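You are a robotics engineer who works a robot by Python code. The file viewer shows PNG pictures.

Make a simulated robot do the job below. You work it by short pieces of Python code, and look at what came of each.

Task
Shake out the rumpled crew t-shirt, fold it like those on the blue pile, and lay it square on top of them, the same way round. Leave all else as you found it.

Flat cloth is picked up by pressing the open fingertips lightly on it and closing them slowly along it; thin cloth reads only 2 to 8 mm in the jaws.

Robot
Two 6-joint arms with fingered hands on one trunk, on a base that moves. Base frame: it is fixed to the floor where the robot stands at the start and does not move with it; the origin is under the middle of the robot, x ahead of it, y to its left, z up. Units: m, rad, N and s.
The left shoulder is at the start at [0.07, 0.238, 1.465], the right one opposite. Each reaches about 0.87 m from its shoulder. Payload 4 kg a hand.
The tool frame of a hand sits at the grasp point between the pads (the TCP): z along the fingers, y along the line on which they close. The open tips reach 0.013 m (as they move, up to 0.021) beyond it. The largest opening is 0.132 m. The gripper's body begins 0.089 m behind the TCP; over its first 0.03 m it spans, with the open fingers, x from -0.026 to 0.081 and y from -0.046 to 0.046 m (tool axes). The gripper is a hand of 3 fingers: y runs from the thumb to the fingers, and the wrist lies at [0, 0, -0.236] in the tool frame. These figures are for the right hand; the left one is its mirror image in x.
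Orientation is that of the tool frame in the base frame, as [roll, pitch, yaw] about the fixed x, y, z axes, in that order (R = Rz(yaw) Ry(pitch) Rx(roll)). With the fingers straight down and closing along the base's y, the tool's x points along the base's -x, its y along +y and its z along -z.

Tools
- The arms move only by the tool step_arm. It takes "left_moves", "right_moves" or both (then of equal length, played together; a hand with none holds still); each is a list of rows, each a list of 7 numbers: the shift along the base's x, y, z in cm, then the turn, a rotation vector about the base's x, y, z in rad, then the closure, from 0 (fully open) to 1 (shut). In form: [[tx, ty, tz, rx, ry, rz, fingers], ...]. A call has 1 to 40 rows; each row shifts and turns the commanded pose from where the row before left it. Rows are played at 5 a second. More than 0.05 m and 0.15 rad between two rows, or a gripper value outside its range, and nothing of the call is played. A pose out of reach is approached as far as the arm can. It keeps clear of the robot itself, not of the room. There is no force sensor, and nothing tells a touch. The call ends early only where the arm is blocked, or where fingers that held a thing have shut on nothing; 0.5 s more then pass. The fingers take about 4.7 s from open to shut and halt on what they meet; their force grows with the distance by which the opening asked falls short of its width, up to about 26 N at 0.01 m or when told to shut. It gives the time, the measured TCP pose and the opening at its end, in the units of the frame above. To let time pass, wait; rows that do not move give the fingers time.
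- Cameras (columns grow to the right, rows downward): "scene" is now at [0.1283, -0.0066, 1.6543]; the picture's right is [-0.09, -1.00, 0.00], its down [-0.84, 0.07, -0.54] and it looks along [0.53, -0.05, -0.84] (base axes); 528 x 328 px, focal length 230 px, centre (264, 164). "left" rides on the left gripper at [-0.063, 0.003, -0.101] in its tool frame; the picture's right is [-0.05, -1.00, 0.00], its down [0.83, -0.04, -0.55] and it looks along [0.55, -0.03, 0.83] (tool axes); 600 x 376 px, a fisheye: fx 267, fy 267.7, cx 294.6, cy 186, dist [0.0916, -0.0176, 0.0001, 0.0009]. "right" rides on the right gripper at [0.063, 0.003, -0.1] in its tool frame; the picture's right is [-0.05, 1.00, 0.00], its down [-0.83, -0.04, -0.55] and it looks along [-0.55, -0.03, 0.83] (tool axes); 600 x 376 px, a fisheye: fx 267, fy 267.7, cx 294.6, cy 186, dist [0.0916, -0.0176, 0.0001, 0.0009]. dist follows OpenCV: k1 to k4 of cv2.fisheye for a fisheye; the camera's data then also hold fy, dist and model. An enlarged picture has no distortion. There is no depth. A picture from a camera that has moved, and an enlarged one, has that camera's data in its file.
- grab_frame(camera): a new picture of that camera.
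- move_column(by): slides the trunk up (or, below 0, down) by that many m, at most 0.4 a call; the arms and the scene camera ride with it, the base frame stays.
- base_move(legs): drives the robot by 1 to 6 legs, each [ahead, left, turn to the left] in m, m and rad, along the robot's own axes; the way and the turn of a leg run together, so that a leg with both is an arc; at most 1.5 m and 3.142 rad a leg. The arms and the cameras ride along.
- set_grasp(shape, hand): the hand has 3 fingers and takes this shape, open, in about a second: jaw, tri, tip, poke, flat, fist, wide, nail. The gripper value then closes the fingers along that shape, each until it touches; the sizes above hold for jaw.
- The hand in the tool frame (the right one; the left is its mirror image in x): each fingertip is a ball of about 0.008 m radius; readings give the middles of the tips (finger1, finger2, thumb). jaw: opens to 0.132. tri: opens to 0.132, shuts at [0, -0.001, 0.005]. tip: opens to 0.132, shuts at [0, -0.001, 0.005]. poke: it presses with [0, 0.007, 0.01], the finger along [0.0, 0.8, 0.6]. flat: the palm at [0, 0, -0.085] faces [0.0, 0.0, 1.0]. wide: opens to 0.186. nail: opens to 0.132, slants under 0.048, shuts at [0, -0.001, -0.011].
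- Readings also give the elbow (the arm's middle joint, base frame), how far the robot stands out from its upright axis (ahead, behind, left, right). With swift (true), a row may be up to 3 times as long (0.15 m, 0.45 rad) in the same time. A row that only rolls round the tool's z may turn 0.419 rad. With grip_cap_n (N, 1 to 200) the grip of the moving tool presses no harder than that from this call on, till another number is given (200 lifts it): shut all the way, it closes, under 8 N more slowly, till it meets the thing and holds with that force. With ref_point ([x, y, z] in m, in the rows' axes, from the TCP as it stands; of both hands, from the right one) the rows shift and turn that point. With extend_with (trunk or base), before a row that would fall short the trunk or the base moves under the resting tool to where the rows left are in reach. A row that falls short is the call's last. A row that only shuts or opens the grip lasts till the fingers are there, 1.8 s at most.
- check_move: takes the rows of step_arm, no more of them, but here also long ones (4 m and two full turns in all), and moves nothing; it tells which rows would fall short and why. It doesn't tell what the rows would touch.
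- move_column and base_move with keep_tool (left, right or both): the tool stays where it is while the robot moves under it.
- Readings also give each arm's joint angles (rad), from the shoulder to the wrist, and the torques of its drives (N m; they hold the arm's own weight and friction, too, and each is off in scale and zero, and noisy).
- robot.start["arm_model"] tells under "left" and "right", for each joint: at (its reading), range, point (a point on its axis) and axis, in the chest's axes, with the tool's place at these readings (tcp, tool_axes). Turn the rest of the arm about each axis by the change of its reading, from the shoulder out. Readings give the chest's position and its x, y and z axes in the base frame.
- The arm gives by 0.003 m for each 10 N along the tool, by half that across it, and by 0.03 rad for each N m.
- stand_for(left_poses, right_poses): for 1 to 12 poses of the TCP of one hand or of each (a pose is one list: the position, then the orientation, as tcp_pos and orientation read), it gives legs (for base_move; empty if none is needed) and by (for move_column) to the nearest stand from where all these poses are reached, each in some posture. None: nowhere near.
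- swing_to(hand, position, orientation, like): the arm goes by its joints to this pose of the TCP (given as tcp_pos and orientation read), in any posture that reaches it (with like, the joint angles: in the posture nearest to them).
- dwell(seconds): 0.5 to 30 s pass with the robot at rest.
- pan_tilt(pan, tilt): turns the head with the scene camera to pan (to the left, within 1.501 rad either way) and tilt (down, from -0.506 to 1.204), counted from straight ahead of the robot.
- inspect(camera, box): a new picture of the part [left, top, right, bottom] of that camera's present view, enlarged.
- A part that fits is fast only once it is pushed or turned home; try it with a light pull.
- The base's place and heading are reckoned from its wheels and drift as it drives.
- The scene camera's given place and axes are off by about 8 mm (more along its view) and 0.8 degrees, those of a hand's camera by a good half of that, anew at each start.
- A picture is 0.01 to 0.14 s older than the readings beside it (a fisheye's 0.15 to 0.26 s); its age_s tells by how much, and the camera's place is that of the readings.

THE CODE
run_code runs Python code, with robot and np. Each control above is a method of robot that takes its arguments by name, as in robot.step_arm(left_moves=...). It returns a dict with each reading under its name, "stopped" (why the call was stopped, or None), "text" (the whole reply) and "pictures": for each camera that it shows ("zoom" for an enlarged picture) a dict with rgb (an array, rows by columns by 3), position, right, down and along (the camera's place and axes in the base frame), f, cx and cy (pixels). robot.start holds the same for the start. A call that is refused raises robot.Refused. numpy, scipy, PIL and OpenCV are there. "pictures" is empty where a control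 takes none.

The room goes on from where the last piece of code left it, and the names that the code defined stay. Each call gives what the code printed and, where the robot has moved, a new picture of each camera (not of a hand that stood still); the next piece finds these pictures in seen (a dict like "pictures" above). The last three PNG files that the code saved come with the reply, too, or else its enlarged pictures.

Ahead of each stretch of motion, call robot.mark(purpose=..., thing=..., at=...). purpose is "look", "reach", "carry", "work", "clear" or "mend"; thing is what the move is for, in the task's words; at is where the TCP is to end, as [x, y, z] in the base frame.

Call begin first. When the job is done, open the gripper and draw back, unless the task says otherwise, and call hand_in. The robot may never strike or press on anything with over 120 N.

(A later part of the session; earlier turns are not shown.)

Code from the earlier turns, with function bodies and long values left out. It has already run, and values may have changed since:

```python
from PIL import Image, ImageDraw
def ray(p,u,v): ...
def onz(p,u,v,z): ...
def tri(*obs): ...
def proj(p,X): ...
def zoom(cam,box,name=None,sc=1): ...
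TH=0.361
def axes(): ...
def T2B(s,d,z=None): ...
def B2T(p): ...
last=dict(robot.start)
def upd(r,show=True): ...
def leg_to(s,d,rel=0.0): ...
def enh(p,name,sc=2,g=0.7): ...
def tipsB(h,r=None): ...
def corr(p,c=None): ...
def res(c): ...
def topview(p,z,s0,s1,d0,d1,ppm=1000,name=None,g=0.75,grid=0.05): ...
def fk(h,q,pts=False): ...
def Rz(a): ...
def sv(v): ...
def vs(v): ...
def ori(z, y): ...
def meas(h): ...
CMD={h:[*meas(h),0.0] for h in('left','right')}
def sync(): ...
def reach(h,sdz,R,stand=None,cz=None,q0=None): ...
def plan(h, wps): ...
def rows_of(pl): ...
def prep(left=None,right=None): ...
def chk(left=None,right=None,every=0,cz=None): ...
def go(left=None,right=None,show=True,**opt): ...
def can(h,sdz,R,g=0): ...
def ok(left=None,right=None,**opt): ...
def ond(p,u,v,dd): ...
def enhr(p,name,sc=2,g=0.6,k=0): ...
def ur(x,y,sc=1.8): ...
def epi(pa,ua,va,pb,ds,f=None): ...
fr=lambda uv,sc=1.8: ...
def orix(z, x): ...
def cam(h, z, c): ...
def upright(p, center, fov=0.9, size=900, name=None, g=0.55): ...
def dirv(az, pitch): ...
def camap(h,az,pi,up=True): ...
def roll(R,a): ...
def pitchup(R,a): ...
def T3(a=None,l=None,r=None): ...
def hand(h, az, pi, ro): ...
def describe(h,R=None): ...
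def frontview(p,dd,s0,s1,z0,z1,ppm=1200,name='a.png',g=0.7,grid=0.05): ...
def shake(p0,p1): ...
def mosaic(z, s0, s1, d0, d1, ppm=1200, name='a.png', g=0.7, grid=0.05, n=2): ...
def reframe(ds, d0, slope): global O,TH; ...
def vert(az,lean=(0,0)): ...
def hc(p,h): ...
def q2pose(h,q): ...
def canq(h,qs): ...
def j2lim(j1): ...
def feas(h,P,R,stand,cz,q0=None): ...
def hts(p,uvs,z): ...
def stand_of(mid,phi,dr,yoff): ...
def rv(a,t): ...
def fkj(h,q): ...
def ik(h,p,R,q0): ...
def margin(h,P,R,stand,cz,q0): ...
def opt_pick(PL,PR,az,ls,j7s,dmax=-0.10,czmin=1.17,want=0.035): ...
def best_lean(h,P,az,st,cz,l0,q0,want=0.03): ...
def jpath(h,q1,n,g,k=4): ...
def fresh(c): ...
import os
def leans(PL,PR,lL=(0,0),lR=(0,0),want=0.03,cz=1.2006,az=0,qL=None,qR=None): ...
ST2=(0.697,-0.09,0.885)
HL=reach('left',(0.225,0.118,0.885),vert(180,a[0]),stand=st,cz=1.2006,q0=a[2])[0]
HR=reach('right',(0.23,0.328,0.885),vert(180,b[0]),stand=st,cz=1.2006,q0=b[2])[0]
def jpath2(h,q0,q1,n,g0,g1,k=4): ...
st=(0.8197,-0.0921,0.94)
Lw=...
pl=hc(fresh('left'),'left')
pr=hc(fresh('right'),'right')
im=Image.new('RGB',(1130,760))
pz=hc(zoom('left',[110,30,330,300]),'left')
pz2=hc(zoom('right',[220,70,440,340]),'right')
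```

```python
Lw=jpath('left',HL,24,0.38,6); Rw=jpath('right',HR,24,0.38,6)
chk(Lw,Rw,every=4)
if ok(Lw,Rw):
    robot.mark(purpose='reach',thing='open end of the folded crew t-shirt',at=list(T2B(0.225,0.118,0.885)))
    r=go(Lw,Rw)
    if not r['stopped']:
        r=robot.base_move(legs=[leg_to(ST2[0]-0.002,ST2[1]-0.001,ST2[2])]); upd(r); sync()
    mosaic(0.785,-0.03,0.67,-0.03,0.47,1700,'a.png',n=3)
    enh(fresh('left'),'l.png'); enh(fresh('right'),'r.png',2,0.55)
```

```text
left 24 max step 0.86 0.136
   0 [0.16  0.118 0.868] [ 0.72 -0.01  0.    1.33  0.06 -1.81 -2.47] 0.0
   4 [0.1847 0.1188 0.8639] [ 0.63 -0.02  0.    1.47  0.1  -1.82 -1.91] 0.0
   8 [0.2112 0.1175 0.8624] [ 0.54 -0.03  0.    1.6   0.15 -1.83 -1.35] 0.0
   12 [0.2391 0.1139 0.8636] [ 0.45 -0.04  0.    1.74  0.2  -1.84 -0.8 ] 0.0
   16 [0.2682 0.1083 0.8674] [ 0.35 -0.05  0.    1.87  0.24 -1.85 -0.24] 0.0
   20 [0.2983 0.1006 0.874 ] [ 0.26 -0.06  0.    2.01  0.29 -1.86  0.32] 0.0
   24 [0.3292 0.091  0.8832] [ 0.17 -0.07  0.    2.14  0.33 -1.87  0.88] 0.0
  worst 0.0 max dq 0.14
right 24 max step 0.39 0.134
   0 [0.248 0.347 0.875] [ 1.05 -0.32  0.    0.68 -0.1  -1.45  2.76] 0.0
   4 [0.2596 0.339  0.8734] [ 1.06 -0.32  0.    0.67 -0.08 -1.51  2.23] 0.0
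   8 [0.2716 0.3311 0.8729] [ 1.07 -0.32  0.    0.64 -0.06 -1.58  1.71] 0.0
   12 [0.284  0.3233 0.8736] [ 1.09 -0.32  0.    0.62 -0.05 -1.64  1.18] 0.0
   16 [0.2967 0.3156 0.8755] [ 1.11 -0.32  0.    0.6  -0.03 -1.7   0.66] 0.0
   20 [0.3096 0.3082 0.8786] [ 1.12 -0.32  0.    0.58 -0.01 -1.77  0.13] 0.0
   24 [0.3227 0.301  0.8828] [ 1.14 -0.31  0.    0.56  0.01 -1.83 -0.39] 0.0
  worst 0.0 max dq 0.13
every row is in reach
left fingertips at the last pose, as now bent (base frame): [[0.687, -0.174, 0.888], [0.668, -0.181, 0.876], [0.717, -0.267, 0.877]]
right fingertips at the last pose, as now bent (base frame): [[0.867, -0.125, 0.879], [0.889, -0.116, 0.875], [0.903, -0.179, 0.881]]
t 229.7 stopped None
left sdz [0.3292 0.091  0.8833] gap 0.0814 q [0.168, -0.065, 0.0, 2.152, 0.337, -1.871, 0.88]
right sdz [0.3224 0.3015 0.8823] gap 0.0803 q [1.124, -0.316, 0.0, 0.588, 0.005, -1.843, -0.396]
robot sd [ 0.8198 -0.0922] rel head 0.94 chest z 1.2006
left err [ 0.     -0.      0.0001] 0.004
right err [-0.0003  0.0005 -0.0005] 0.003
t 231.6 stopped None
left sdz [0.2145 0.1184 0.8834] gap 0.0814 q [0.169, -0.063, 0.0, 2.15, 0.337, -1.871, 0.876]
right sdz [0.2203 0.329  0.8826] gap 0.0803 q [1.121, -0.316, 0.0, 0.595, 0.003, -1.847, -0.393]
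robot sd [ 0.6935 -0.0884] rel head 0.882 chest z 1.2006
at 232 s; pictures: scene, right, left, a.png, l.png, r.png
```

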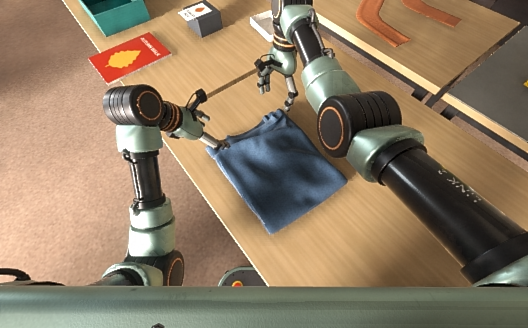

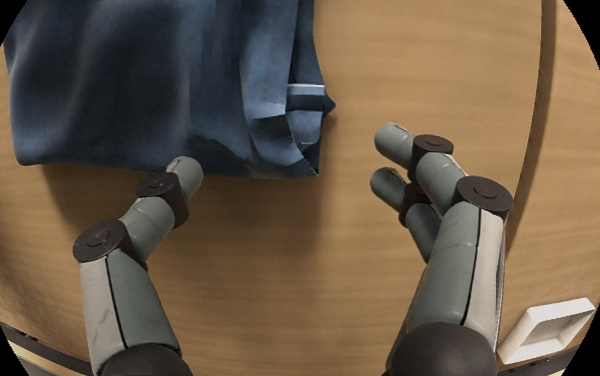

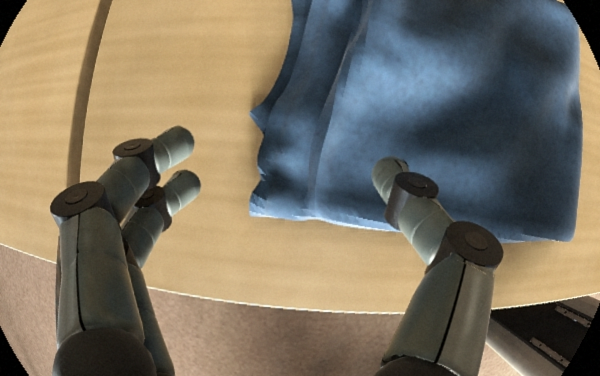

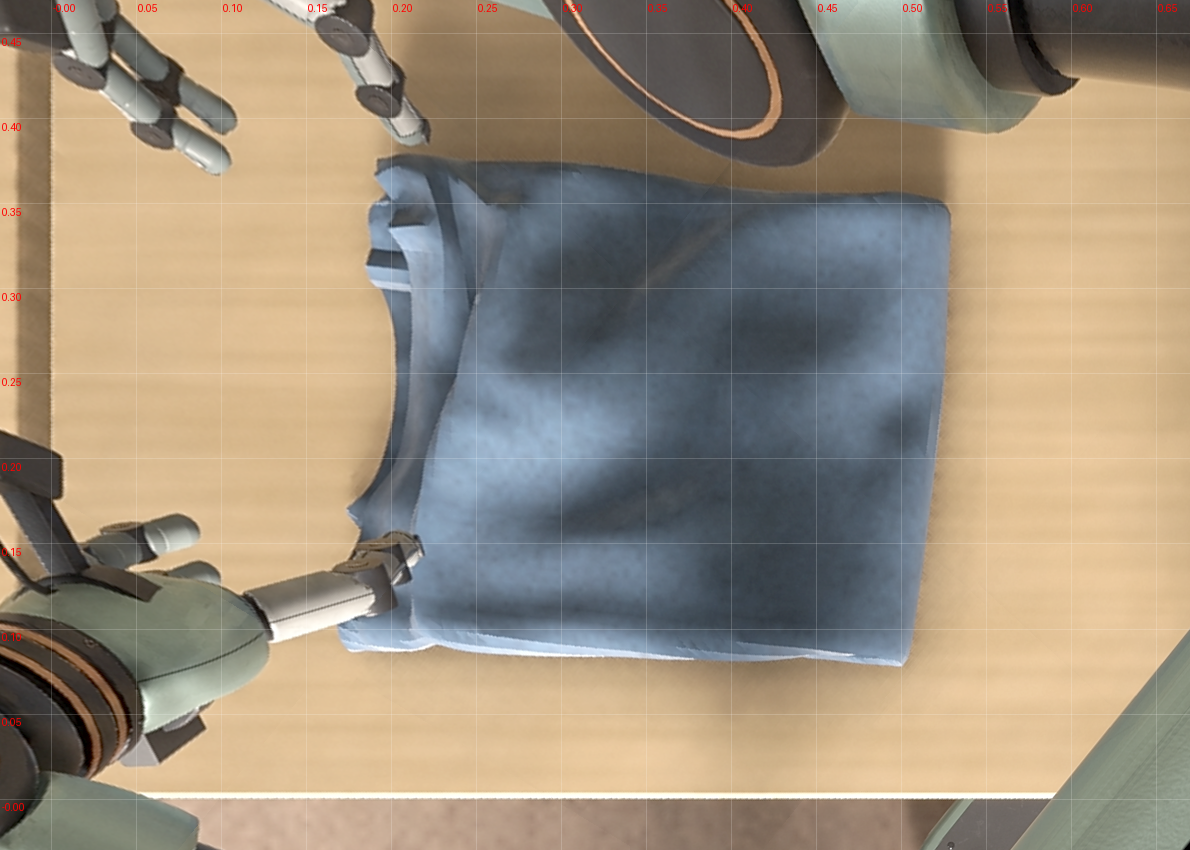

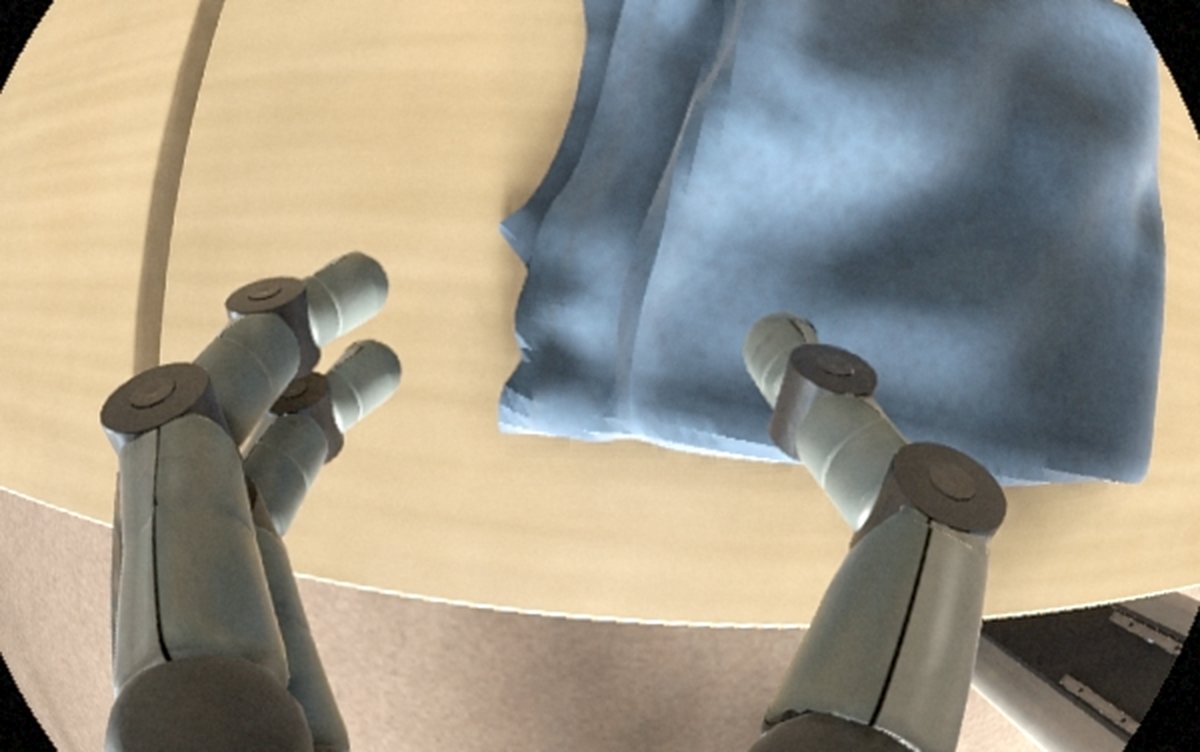

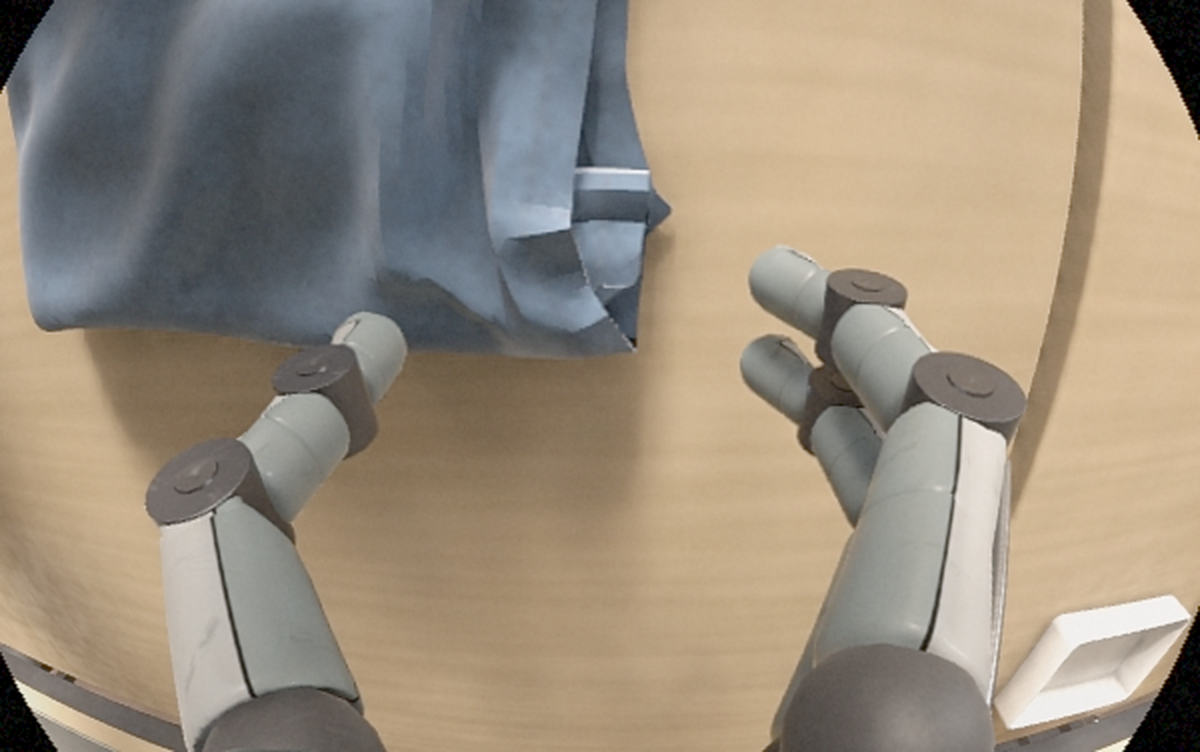

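```python
pl=hc(fresh('left'),'left'); pr=hc(fresh('right'),'right')
topview(pl,0.795,0.12,0.40,0.04,0.42,2000,'l.png',grid=0.02)
topview(pr,0.795,0.12,0.40,0.04,0.42,2000,'r.png',0.55,grid=0.02)
im=Image.new('RGB',(1130,760)); im.paste(Image.open('l.png'),(0,0)); im.paste(Image.open('r.png'),(568,0)); im.save('a.png'); os.remove('l.png'); os.remove('r.png')
st=(0.6935,-0.0884,0.882)
for h in CMD: print(h,[B2T(x) for x in tipsB(h)])
for s_ in(0.195,0.217,0.23):
    leans((s_,0.119,0.795),(s_+0.004,0.329,0.795),(0.03,0),(0.05,0),want=0.018,az=180)
```

```text
left [array([0.1667, 0.1289, 0.8881]), array([0.1653, 0.1089, 0.8755]), array([0.2643, 0.1224, 0.8773])]
right [array([0.1728, 0.3162, 0.877 ]), array([0.1725, 0.3394, 0.8731]), array([0.2705, 0.3292, 0.881 ])]
(0.195, 0.119, 0.795) (array([0.01, 0.19]), np.float64(0.018), array([ 0.32, -0.15,  0.  ,  1.72,  0.01, -1.93,  0.73])) 
 (0.199, 0.329, 0.795) (array([-0.11, -0.11]), np.float64(0.018), array([ 1.03, -0.32,  0.  ,  0.47, -0.02, -1.47, -0.41]))
(0.217, 0.119, 0.795) (array([0.06, 0.26]), np.float64(0.018), array([ 0.26, -0.14,  0.  ,  1.79,  0.11, -1.93,  0.75])) 
 (0.221, 0.329, 0.795) (array([-0.01, -0.11]), np.float64(0.018), array([ 1.04, -0.32,  0.  ,  0.47, -0.05, -1.56, -0.41]))
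(0.23, 0.119, 0.795) (array([0.1, 0.3]), np.float64(0.018), array([ 0.23, -0.14,  0.  ,  1.82,  0.16, -1.93,  0.76])) 
 (0.234, 0.329, 0.795) (array([ 0.04, -0.11]), np.float64(0.018), array([ 1.04, -0.32,  0.  ,  0.47, -0.08, -1.61, -0.41]))
at 232 s; pictures: a.png
```

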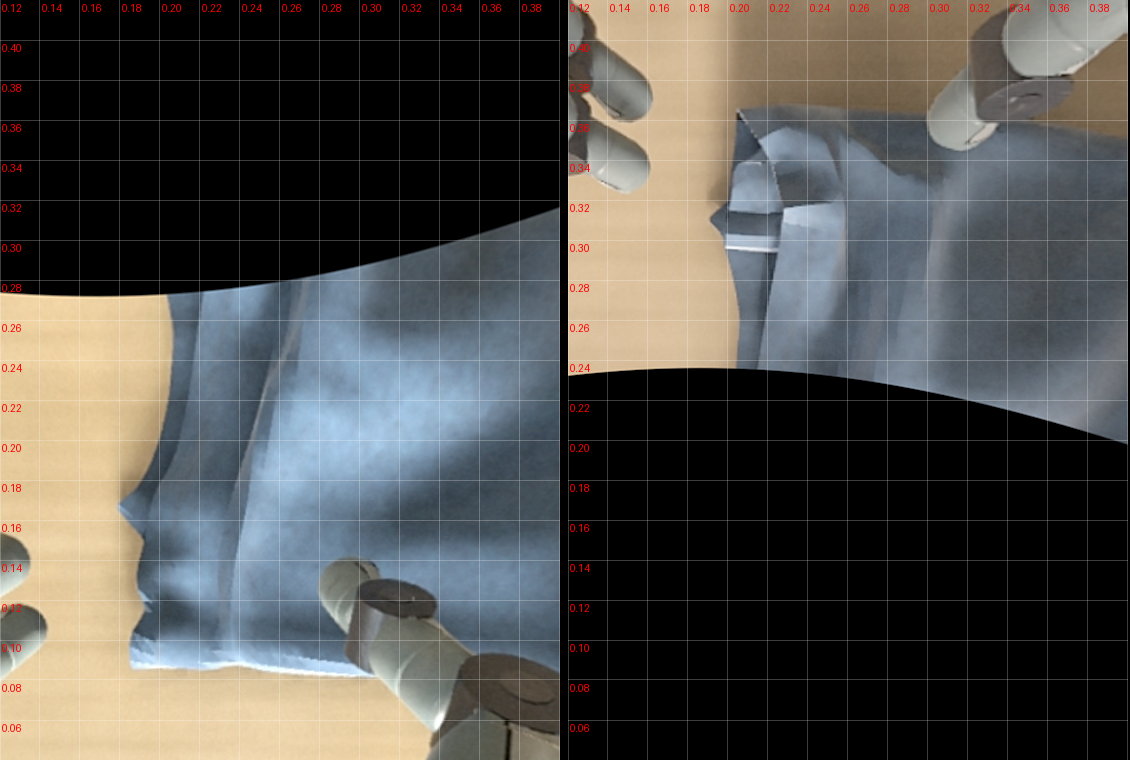

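```python
Lw=[(4,(0.196,0.119,0.822),vert(180,(-0.02,0.32)),0.38),(2,(0.198,0.119,0.806),vert(180,(0.0,0.28)),0.38),(3,(0.218,0.119,0.803),vert(180,(0.04,0.3)),0.38),(2,(0.219,0.119,0.793),vert(180,(0.04,0.28)),0.38)]
Rw=[(7,(0.224,0.330,0.815),vert(180,(0.02,-0.13)),0.38),(4,(0.224,0.330,0.792),vert(180,(0.02,-0.12)),0.38)]
chk(Lw,Rw,every=3)
if ok(Lw,Rw):
    robot.mark(purpose='reach',thing='open end of the folded crew t-shirt',at=list(T2B(0.219,0.119,0.793)))
    r=go(Lw,Rw)
    for h in CMD: print(h,[B2T(x) for x in tipsB(h)])
    mosaic(0.785,-0.03,0.67,-0.03,0.47,1700,'a.png',n=3)
    enh(fresh('left'),'l.png'); enh(fresh('right'),'r.png',2,0.55)
```

```text
left 11 max step 2.05 0.066
   0 [0.2145 0.1184 0.8834] [ 0.17 -0.06  0.    2.14  0.34 -1.87  0.88] 0.0
   3 [0.1973 0.119  0.8335] [ 0.25 -0.11  0.    1.93  0.16 -1.9   0.78] 0.0
   6 [0.198 0.119 0.806] [ 0.27 -0.15  0.    1.82  0.07 -1.91  0.74] 0.0
   9 [0.218 0.119 0.803] [ 0.23 -0.17  0.    1.85  0.09 -1.92  0.74] 0.0
   11 [0.219 0.119 0.793] [ 0.23 -0.18  0.    1.83  0.06 -1.91  0.73] 0.0
  worst 0.0 max dq 0.07
right 11 max step 1.18 0.008
   0 [0.2203 0.329  0.8826] [ 1.15 -0.31  0.    0.54  0.01 -1.82 -0.39] 0.0
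   3 [0.2226 0.3296 0.8493] [ 1.08 -0.31  0.    0.56 -0.02 -1.76 -0.41] 0.0
   6 [0.2239 0.33   0.8224] [ 1.03 -0.31  0.    0.57 -0.04 -1.7  -0.41] 0.0
   9 [0.224  0.33   0.8021] [ 1.03 -0.31  0.    0.51 -0.05 -1.63 -0.42] 0.0
   11 [0.224 0.33  0.792] [ 1.04 -0.31  0.    0.47 -0.05 -1.59 -0.41] 0.0
  worst 0.0 max dq 0.03
left hand would fall short: row 9, 10, 11 (row 9: the arm would meet the robot's body; short by 0.003 m and 0.017 rad; the last pose is in reach with the trunk moved by 0.05 m; with extend_with the robot looks for a place from which the rows are in reach)
left fingertips at the last pose, as now bent (base frame): [[0.683, -0.06, 0.79], [0.661, -0.067, 0.784], [0.702, -0.157, 0.791]]
right fingertips at the last pose, as now bent (base frame): [[0.859, -0.005, 0.788], [0.881, 0.003, 0.785], [0.902, -0.094, 0.789]]
left hand would fall short: row 9, 10, 11 (row 9: the arm would meet the robot's body; short by 0.003 m and 0.017 rad; the last pose is in reach with the trunk moved by 0.05 m; with extend_with the robot looks for a place from which the rows are in reach)
left fingertips at the last pose, as now bent (base frame): [[0.683, -0.06, 0.79], [0.661, -0.067, 0.784], [0.702, -0.157, 0.791]]
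right fingertips at the last pose, as now bent (base frame): [[0.859, -0.005, 0.788], [0.881, 0.003, 0.785], [0.902, -0.094, 0.789]]
at 232 s; pictures: scene
```

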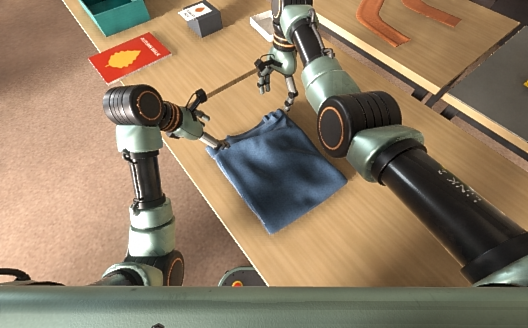

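```python
def stand_now():
    c=B2T(np.array(last['chest position'])); A=np.array(last['chest axes'])
    return (c[0],c[1],float(np.arctan2(A[0][1],A[0][0])-TH))
st=stand_now(); print(st)
for s_ in(0.198,0.219,0.23):
    leans((s_,0.119,0.795),(s_+0.004,0.329,0.795),(0.03,0),(0.05,0),want=0.018,az=180)
for ls,ld in((0.04,0.34),(0.06,0.33),(0.08,0.3),(0.06,0.36)):
    Lw=[(4,(0.196,0.119,0.822),vert(180,(0.0,0.34)),0.38),(2,(0.198,0.119,0.806),vert(180,(0.02,0.3)),0.38),(3,(0.218,0.119,0.803),vert(180,(ls,ld+0.02)),0.38),(2,(0.219,0.119,0.793),vert(180,(ls,ld)),0.38)]
    print(ls,ld,ok(Lw,Rw))
```

```text
(np.float64(0.6866331226063381), np.float64(-0.08974036772622335), 0.884096535161786)
(0.198, 0.119, 0.795) (array([0.04, 0.23]), np.float64(0.018), array([ 0.3 , -0.15,  0.  ,  1.74,  0.06, -1.93,  0.74])) 
 (0.202, 0.329, 0.795) (array([-0.06, -0.1 ]), np.float64(0.018), array([ 1.04, -0.32,  0.  ,  0.47, -0.05, -1.51, -0.4 ]))
(0.219, 0.119, 0.795) (array([0.09, 0.29]), np.float64(0.018), array([ 0.25, -0.14,  0.  ,  1.8 ,  0.15, -1.93,  0.76])) 
 (0.223, 0.329, 0.795) (array([ 0.03, -0.1 ]), np.float64(0.018), array([ 1.04, -0.32,  0.  ,  0.47, -0.08, -1.6 , -0.4 ]))
(0.23, 0.119, 0.795) (array([0.12, 0.33]), np.float64(0.018), array([ 0.22, -0.14,  0.  ,  1.83,  0.19, -1.93,  0.77])) 
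 (0.234, 0.329, 0.795) (array([ 0.07, -0.1 ]), np.float64(0.018), array([ 1.03, -0.32,  0.  ,  0.47, -0.1 , -1.64, -0.41]))
0.04 0.34 True
0.06 0.33 True
0.08 0.3 True
0.06 0.36 True
at 232 s; pictures: scene
```

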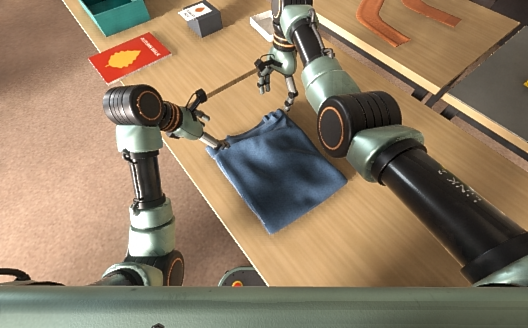

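```python
ls,ld=0.05,0.33
Lw=[(4,(0.196,0.119,0.822),vert(180,(0.0,0.34)),0.38),(2,(0.198,0.119,0.806),vert(180,(0.02,0.3)),0.38),(3,(0.218,0.119,0.803),vert(180,(ls,ld+0.02)),0.38),(2,(0.219,0.119,0.794),vert(180,(ls,ld)),0.38)]
Rw=[(7,(0.224,0.330,0.815),vert(180,(0.02,-0.13)),0.38),(4,(0.224,0.330,0.792),vert(180,(0.03,-0.11)),0.38)]
if ok(Lw,Rw):
    robot.mark(purpose='reach',thing='open end of the folded crew t-shirt',at=list(T2B(0.219,0.119,0.794)))
    r=go(Lw,Rw)
    for h in CMD: print(h,[B2T(x) for x in tipsB(h)])
    mosaic(0.785,-0.03,0.67,-0.03,0.47,1700,'a.png',n=3)
    enh(fresh('left'),'l.png'); enh(fresh('right'),'r.png',2,0.55)
```

```text
t 234.2 stopped None
left sdz [0.2181 0.1196 0.7995] gap 0.0807 q [0.213, -0.15, 0.0, 1.864, 0.129, -1.894, 0.742]
right sdz [0.2246 0.3298 0.7978] gap 0.0803 q [1.035, -0.318, 0.0, 0.487, -0.073, -1.618, -0.407]
robot sd [ 0.6935 -0.0884] rel head 0.882 chest z 1.201
left err [-0.0009  0.0006  0.0055] 0.014
right err [ 0.0006 -0.0002  0.0058] 0.004
left [array([0.1708, 0.1329, 0.7969]), array([0.1706, 0.1105, 0.7892]), array([0.2683, 0.12  , 0.7974])]
right [array([0.1771, 0.3173, 0.7922]), array([0.1767, 0.3408, 0.7898]), array([0.2748, 0.33  , 0.7952])]
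at 234 s; pictures: scene, right, left, a.png, l.png, r.png
```

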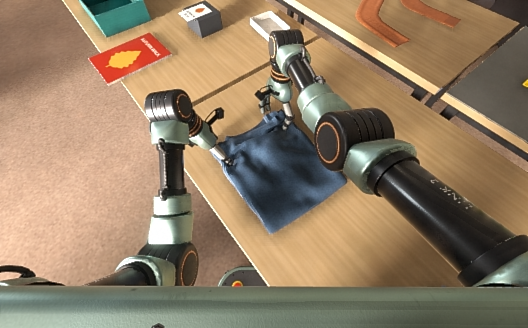

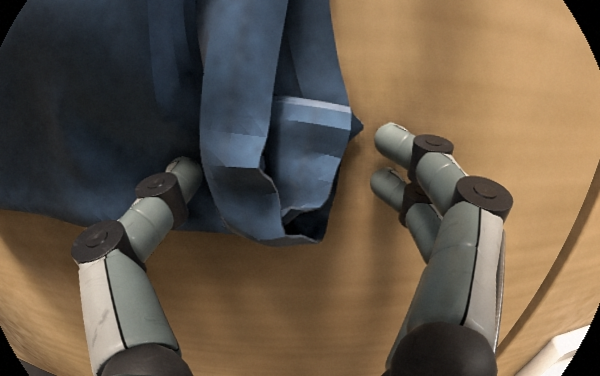

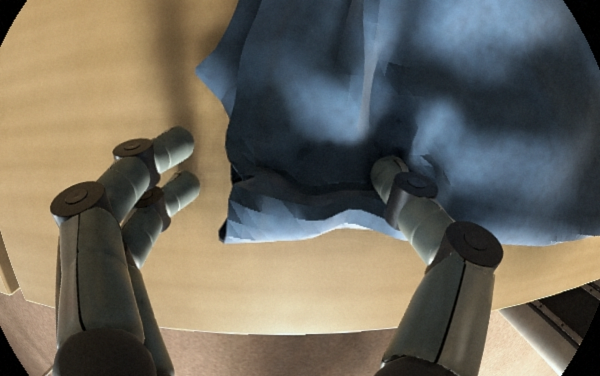

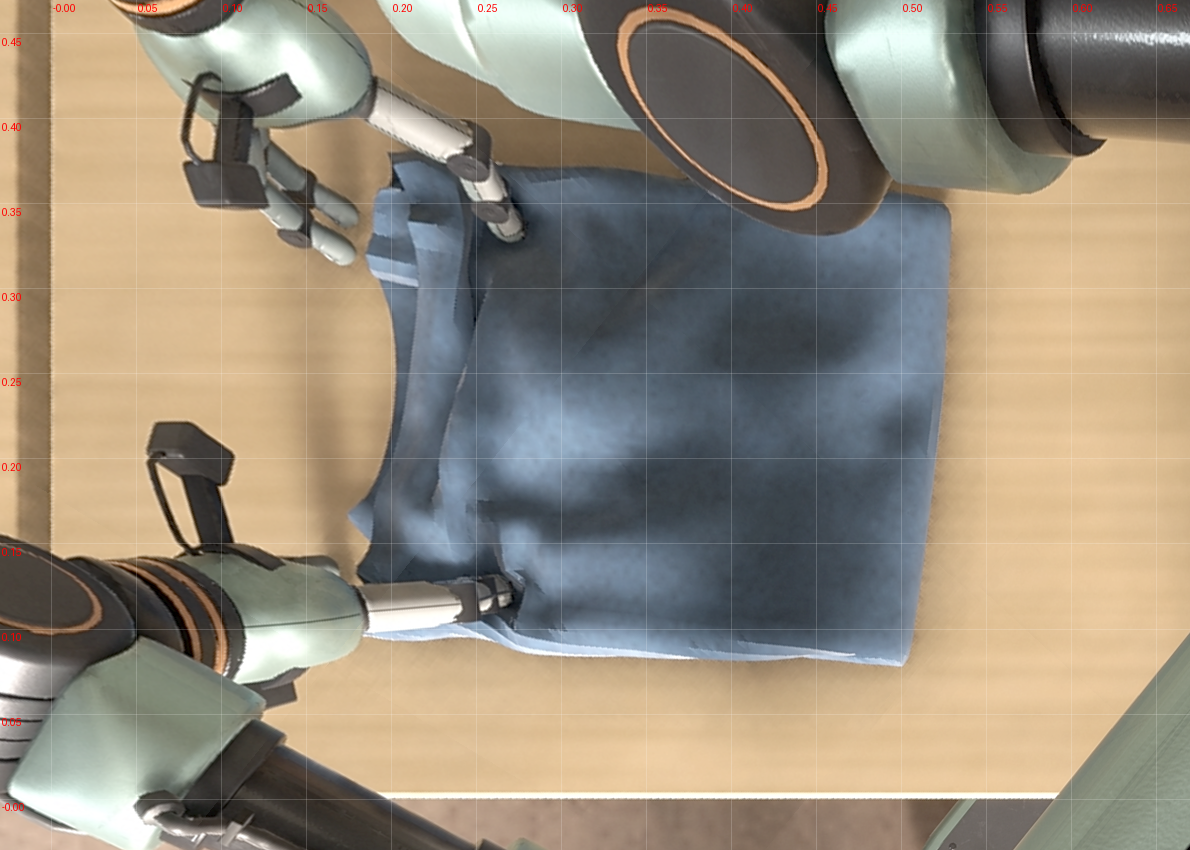

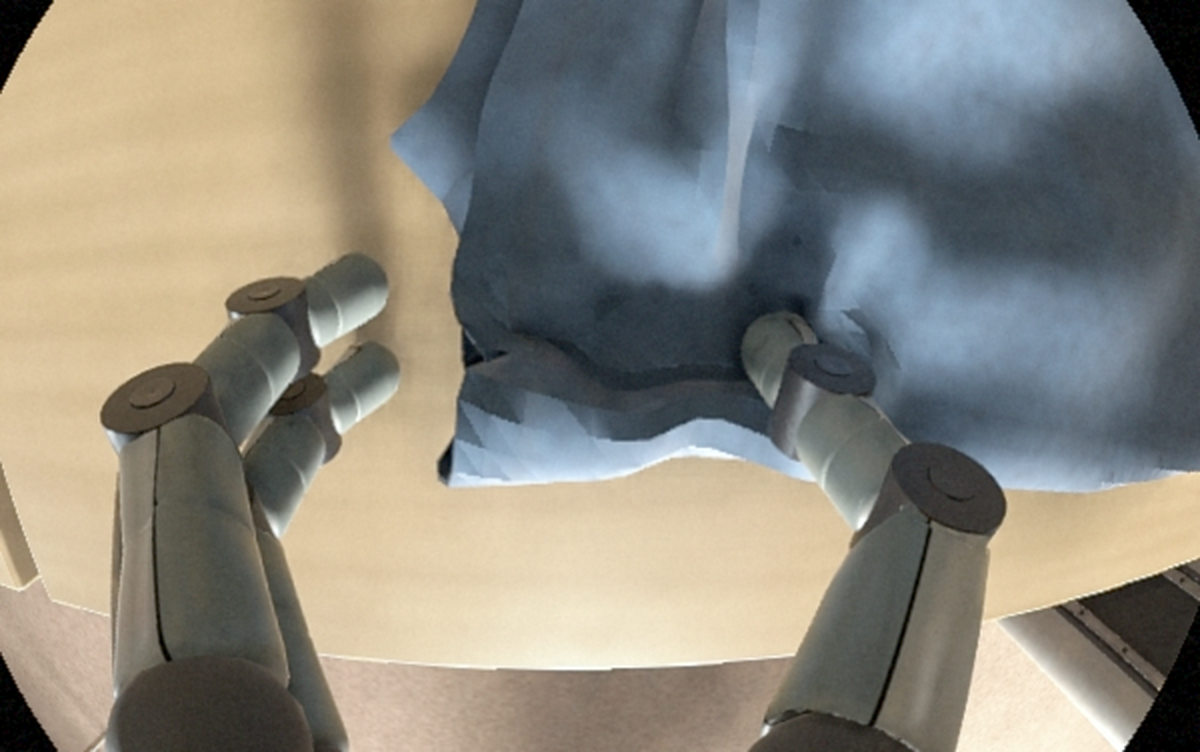

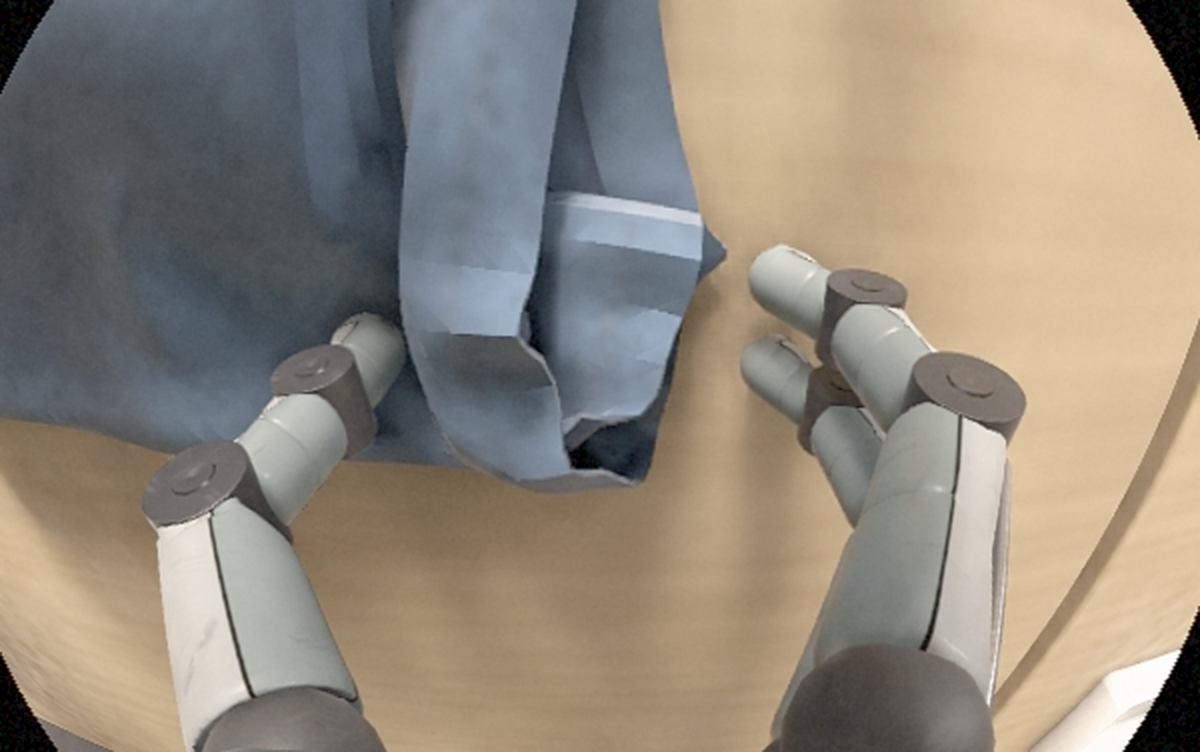

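```python
Lw=[(16,(0.226,0.119,0.7925),vert(180,(0.08,0.35)),1.0),(3,None,None,1.0)]
Rw=[(16,(0.234,0.330,0.7905),vert(180,(0.06,-0.10)),1.0),(3,None,None,1.0)]
if ok(Lw,Rw):
    robot.mark(purpose='reach',thing='open end of the folded crew t-shirt',at=list(T2B(0.226,0.119,0.7925)))
    r=go(Lw,Rw)
    for h in CMD: print(h,[B2T(x) for x in tipsB(h)])
    mosaic(0.785,-0.03,0.67,-0.03,0.47,1700,'a.png',n=3)
    enh(zoom('left',[160,30,440,310]),'l.png',1.5,0.6); enh(zoom('right',[160,30,440,310]),'r.png',1.5,0.55)
```

```text
t 238.0 stopped None
left sdz [0.225  0.1195 0.7978] gap 0.0178 q [0.206, -0.136, 0.0, 1.866, 0.182, -1.899, 0.766]
right sdz [0.233  0.3303 0.7976] gap 0.0144 q [0.99, -0.323, 0.0, 0.569, -0.108, -1.669, -0.414]
robot sd [ 0.6935 -0.0884] rel head 0.882 chest z 1.2007
left err [-0.001   0.0005  0.0053] 0.005
right err [-0.001   0.0003  0.0071] 0.008
left [array([0.2113, 0.1326, 0.7965]), array([0.2122, 0.1092, 0.789 ]), array([0.2356, 0.1195, 0.7969])]
right [array([0.2202, 0.3179, 0.7941]), array([0.2208, 0.3418, 0.7928]), array([0.2402, 0.3302, 0.798 ])]
at 238 s; pictures: scene, right, left, a.png, l.png, r.png
```

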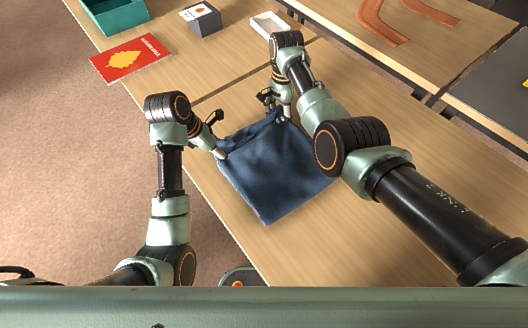

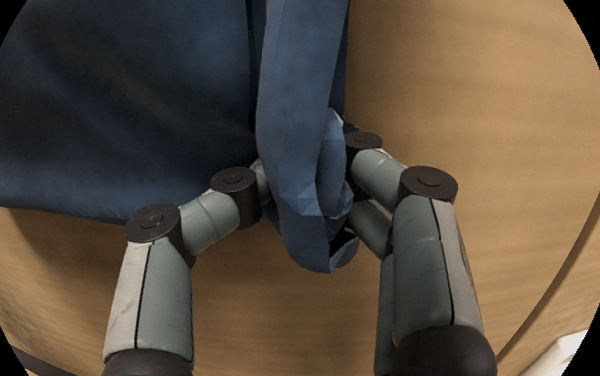

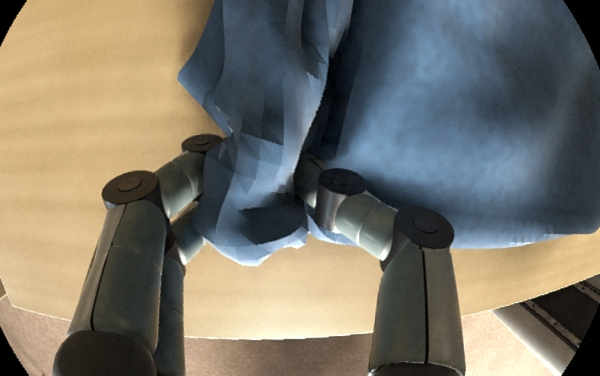

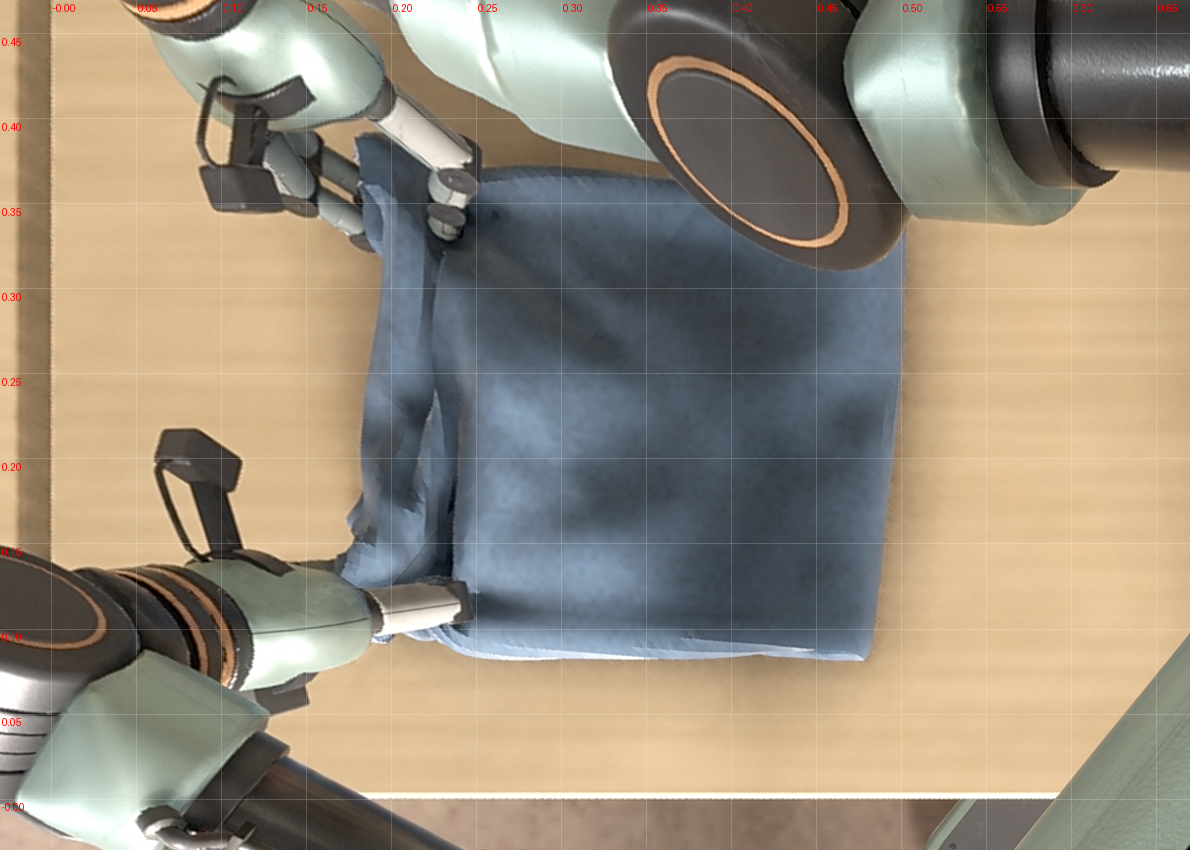

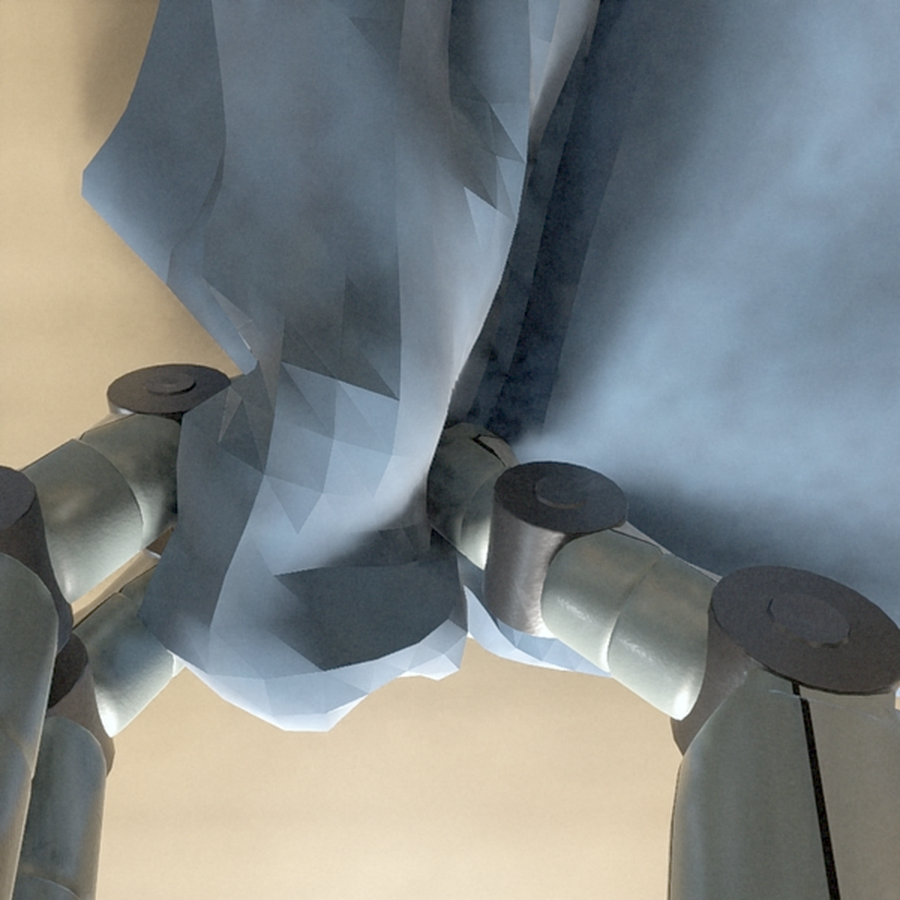

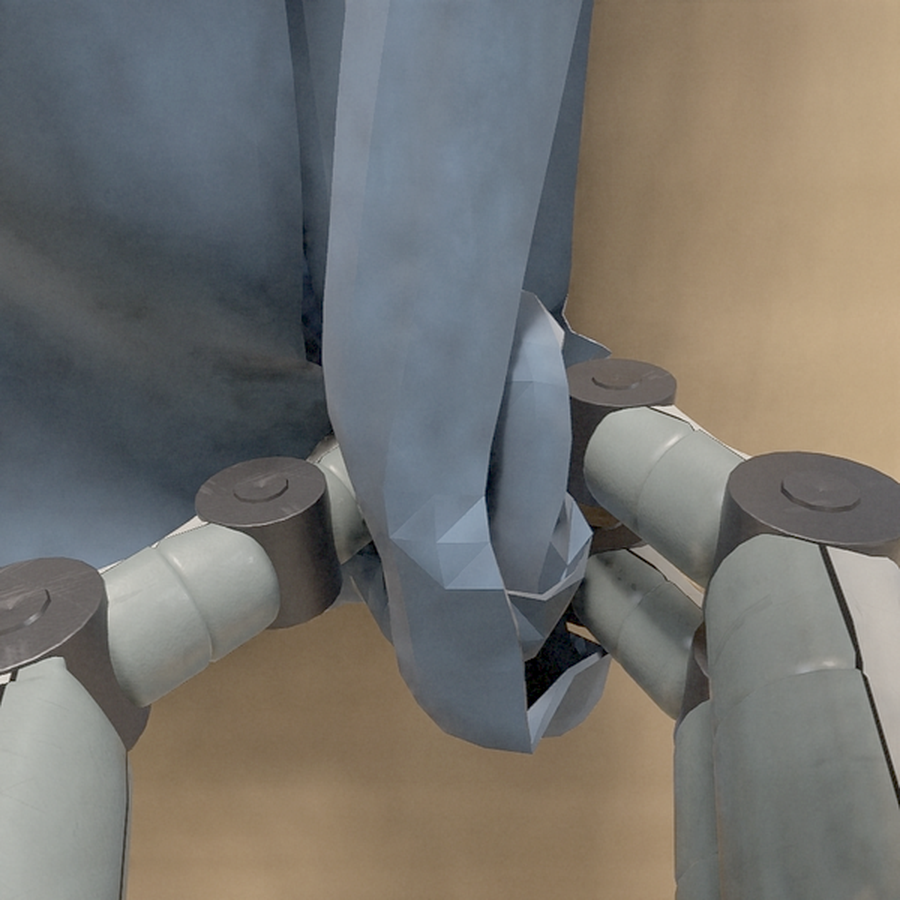

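```python
st=stand_now()
R1L,R1R=leans((0.228,0.119,0.83),(0.236,0.330,0.83),(0.05,0.35),(0.06,-0.1),want=0.028,az=180)
R2L,R2R=leans((0.232,0.119,0.885),(0.24,0.330,0.885),(0.05,0.35),(0.06,-0.1),want=0.028,az=180)
Lw=[(4,(0.228,0.119,0.83),R1L,1.0),(4,(0.232,0.119,0.885),R2L,1.0)]
Rw=[(4,(0.236,0.330,0.83),R1R,1.0),(4,(0.24,0.330,0.885),R2R,1.0)]
if ok(Lw,Rw):
    robot.mark(purpose='carry',thing='folded crew t-shirt',at=list(T2B(0.232,0.119,0.885)))
    r=go(Lw,Rw)
    enh(zoom('scene',[180,60,370,240]),'a.png',1.8,0.7)
    enh(fresh('left'),'l.png',2,0.6); enh(fresh('right'),'r.png',2,0.55)
```

```text
(0.228, 0.119, 0.83) (array([0.03, 0.46]), np.float64(0.028), array([ 0.18, -0.12,  0.  ,  1.98,  0.24, -1.9 ,  0.8 ])) 
 (0.236, 0.33, 0.83) (array([ 0.08, -0.14]), np.float64(0.028), array([ 1.05, -0.31,  0.  ,  0.55, -0.06, -1.75, -0.42]))
(0.232, 0.119, 0.885) (array([-0.  ,  0.66]), np.float64(0.028), array([ 0.17, -0.06,  0.  ,  2.14,  0.4 , -1.9 ,  0.9 ])) 
 (0.24, 0.33, 0.885) (array([ 0.13, -0.14]), np.float64(0.028), array([ 1.13, -0.32,  0.  ,  0.57, -0.06, -1.9 , -0.4 ]))
t 240.1 stopped None
left sdz [0.2315 0.1186 0.8851] gap 0.0104 q [0.166, -0.056, 0.0, 2.159, 0.41, -1.908, 0.902]
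right sdz [0.2397 0.3296 0.8848] gap 0.0118 q [1.084, -0.328, 0.0, 0.665, -0.073, -1.937, -0.408]
robot sd [ 0.6935 -0.0884] rel head 0.882 chest z 1.2006
left err [-0.0005 -0.0004  0.0001] 0.004
right err [-0.0003 -0.0004 -0.0002] 0.005
at 240 s; pictures: scene, right, left, a.png, l.png, r.png
```

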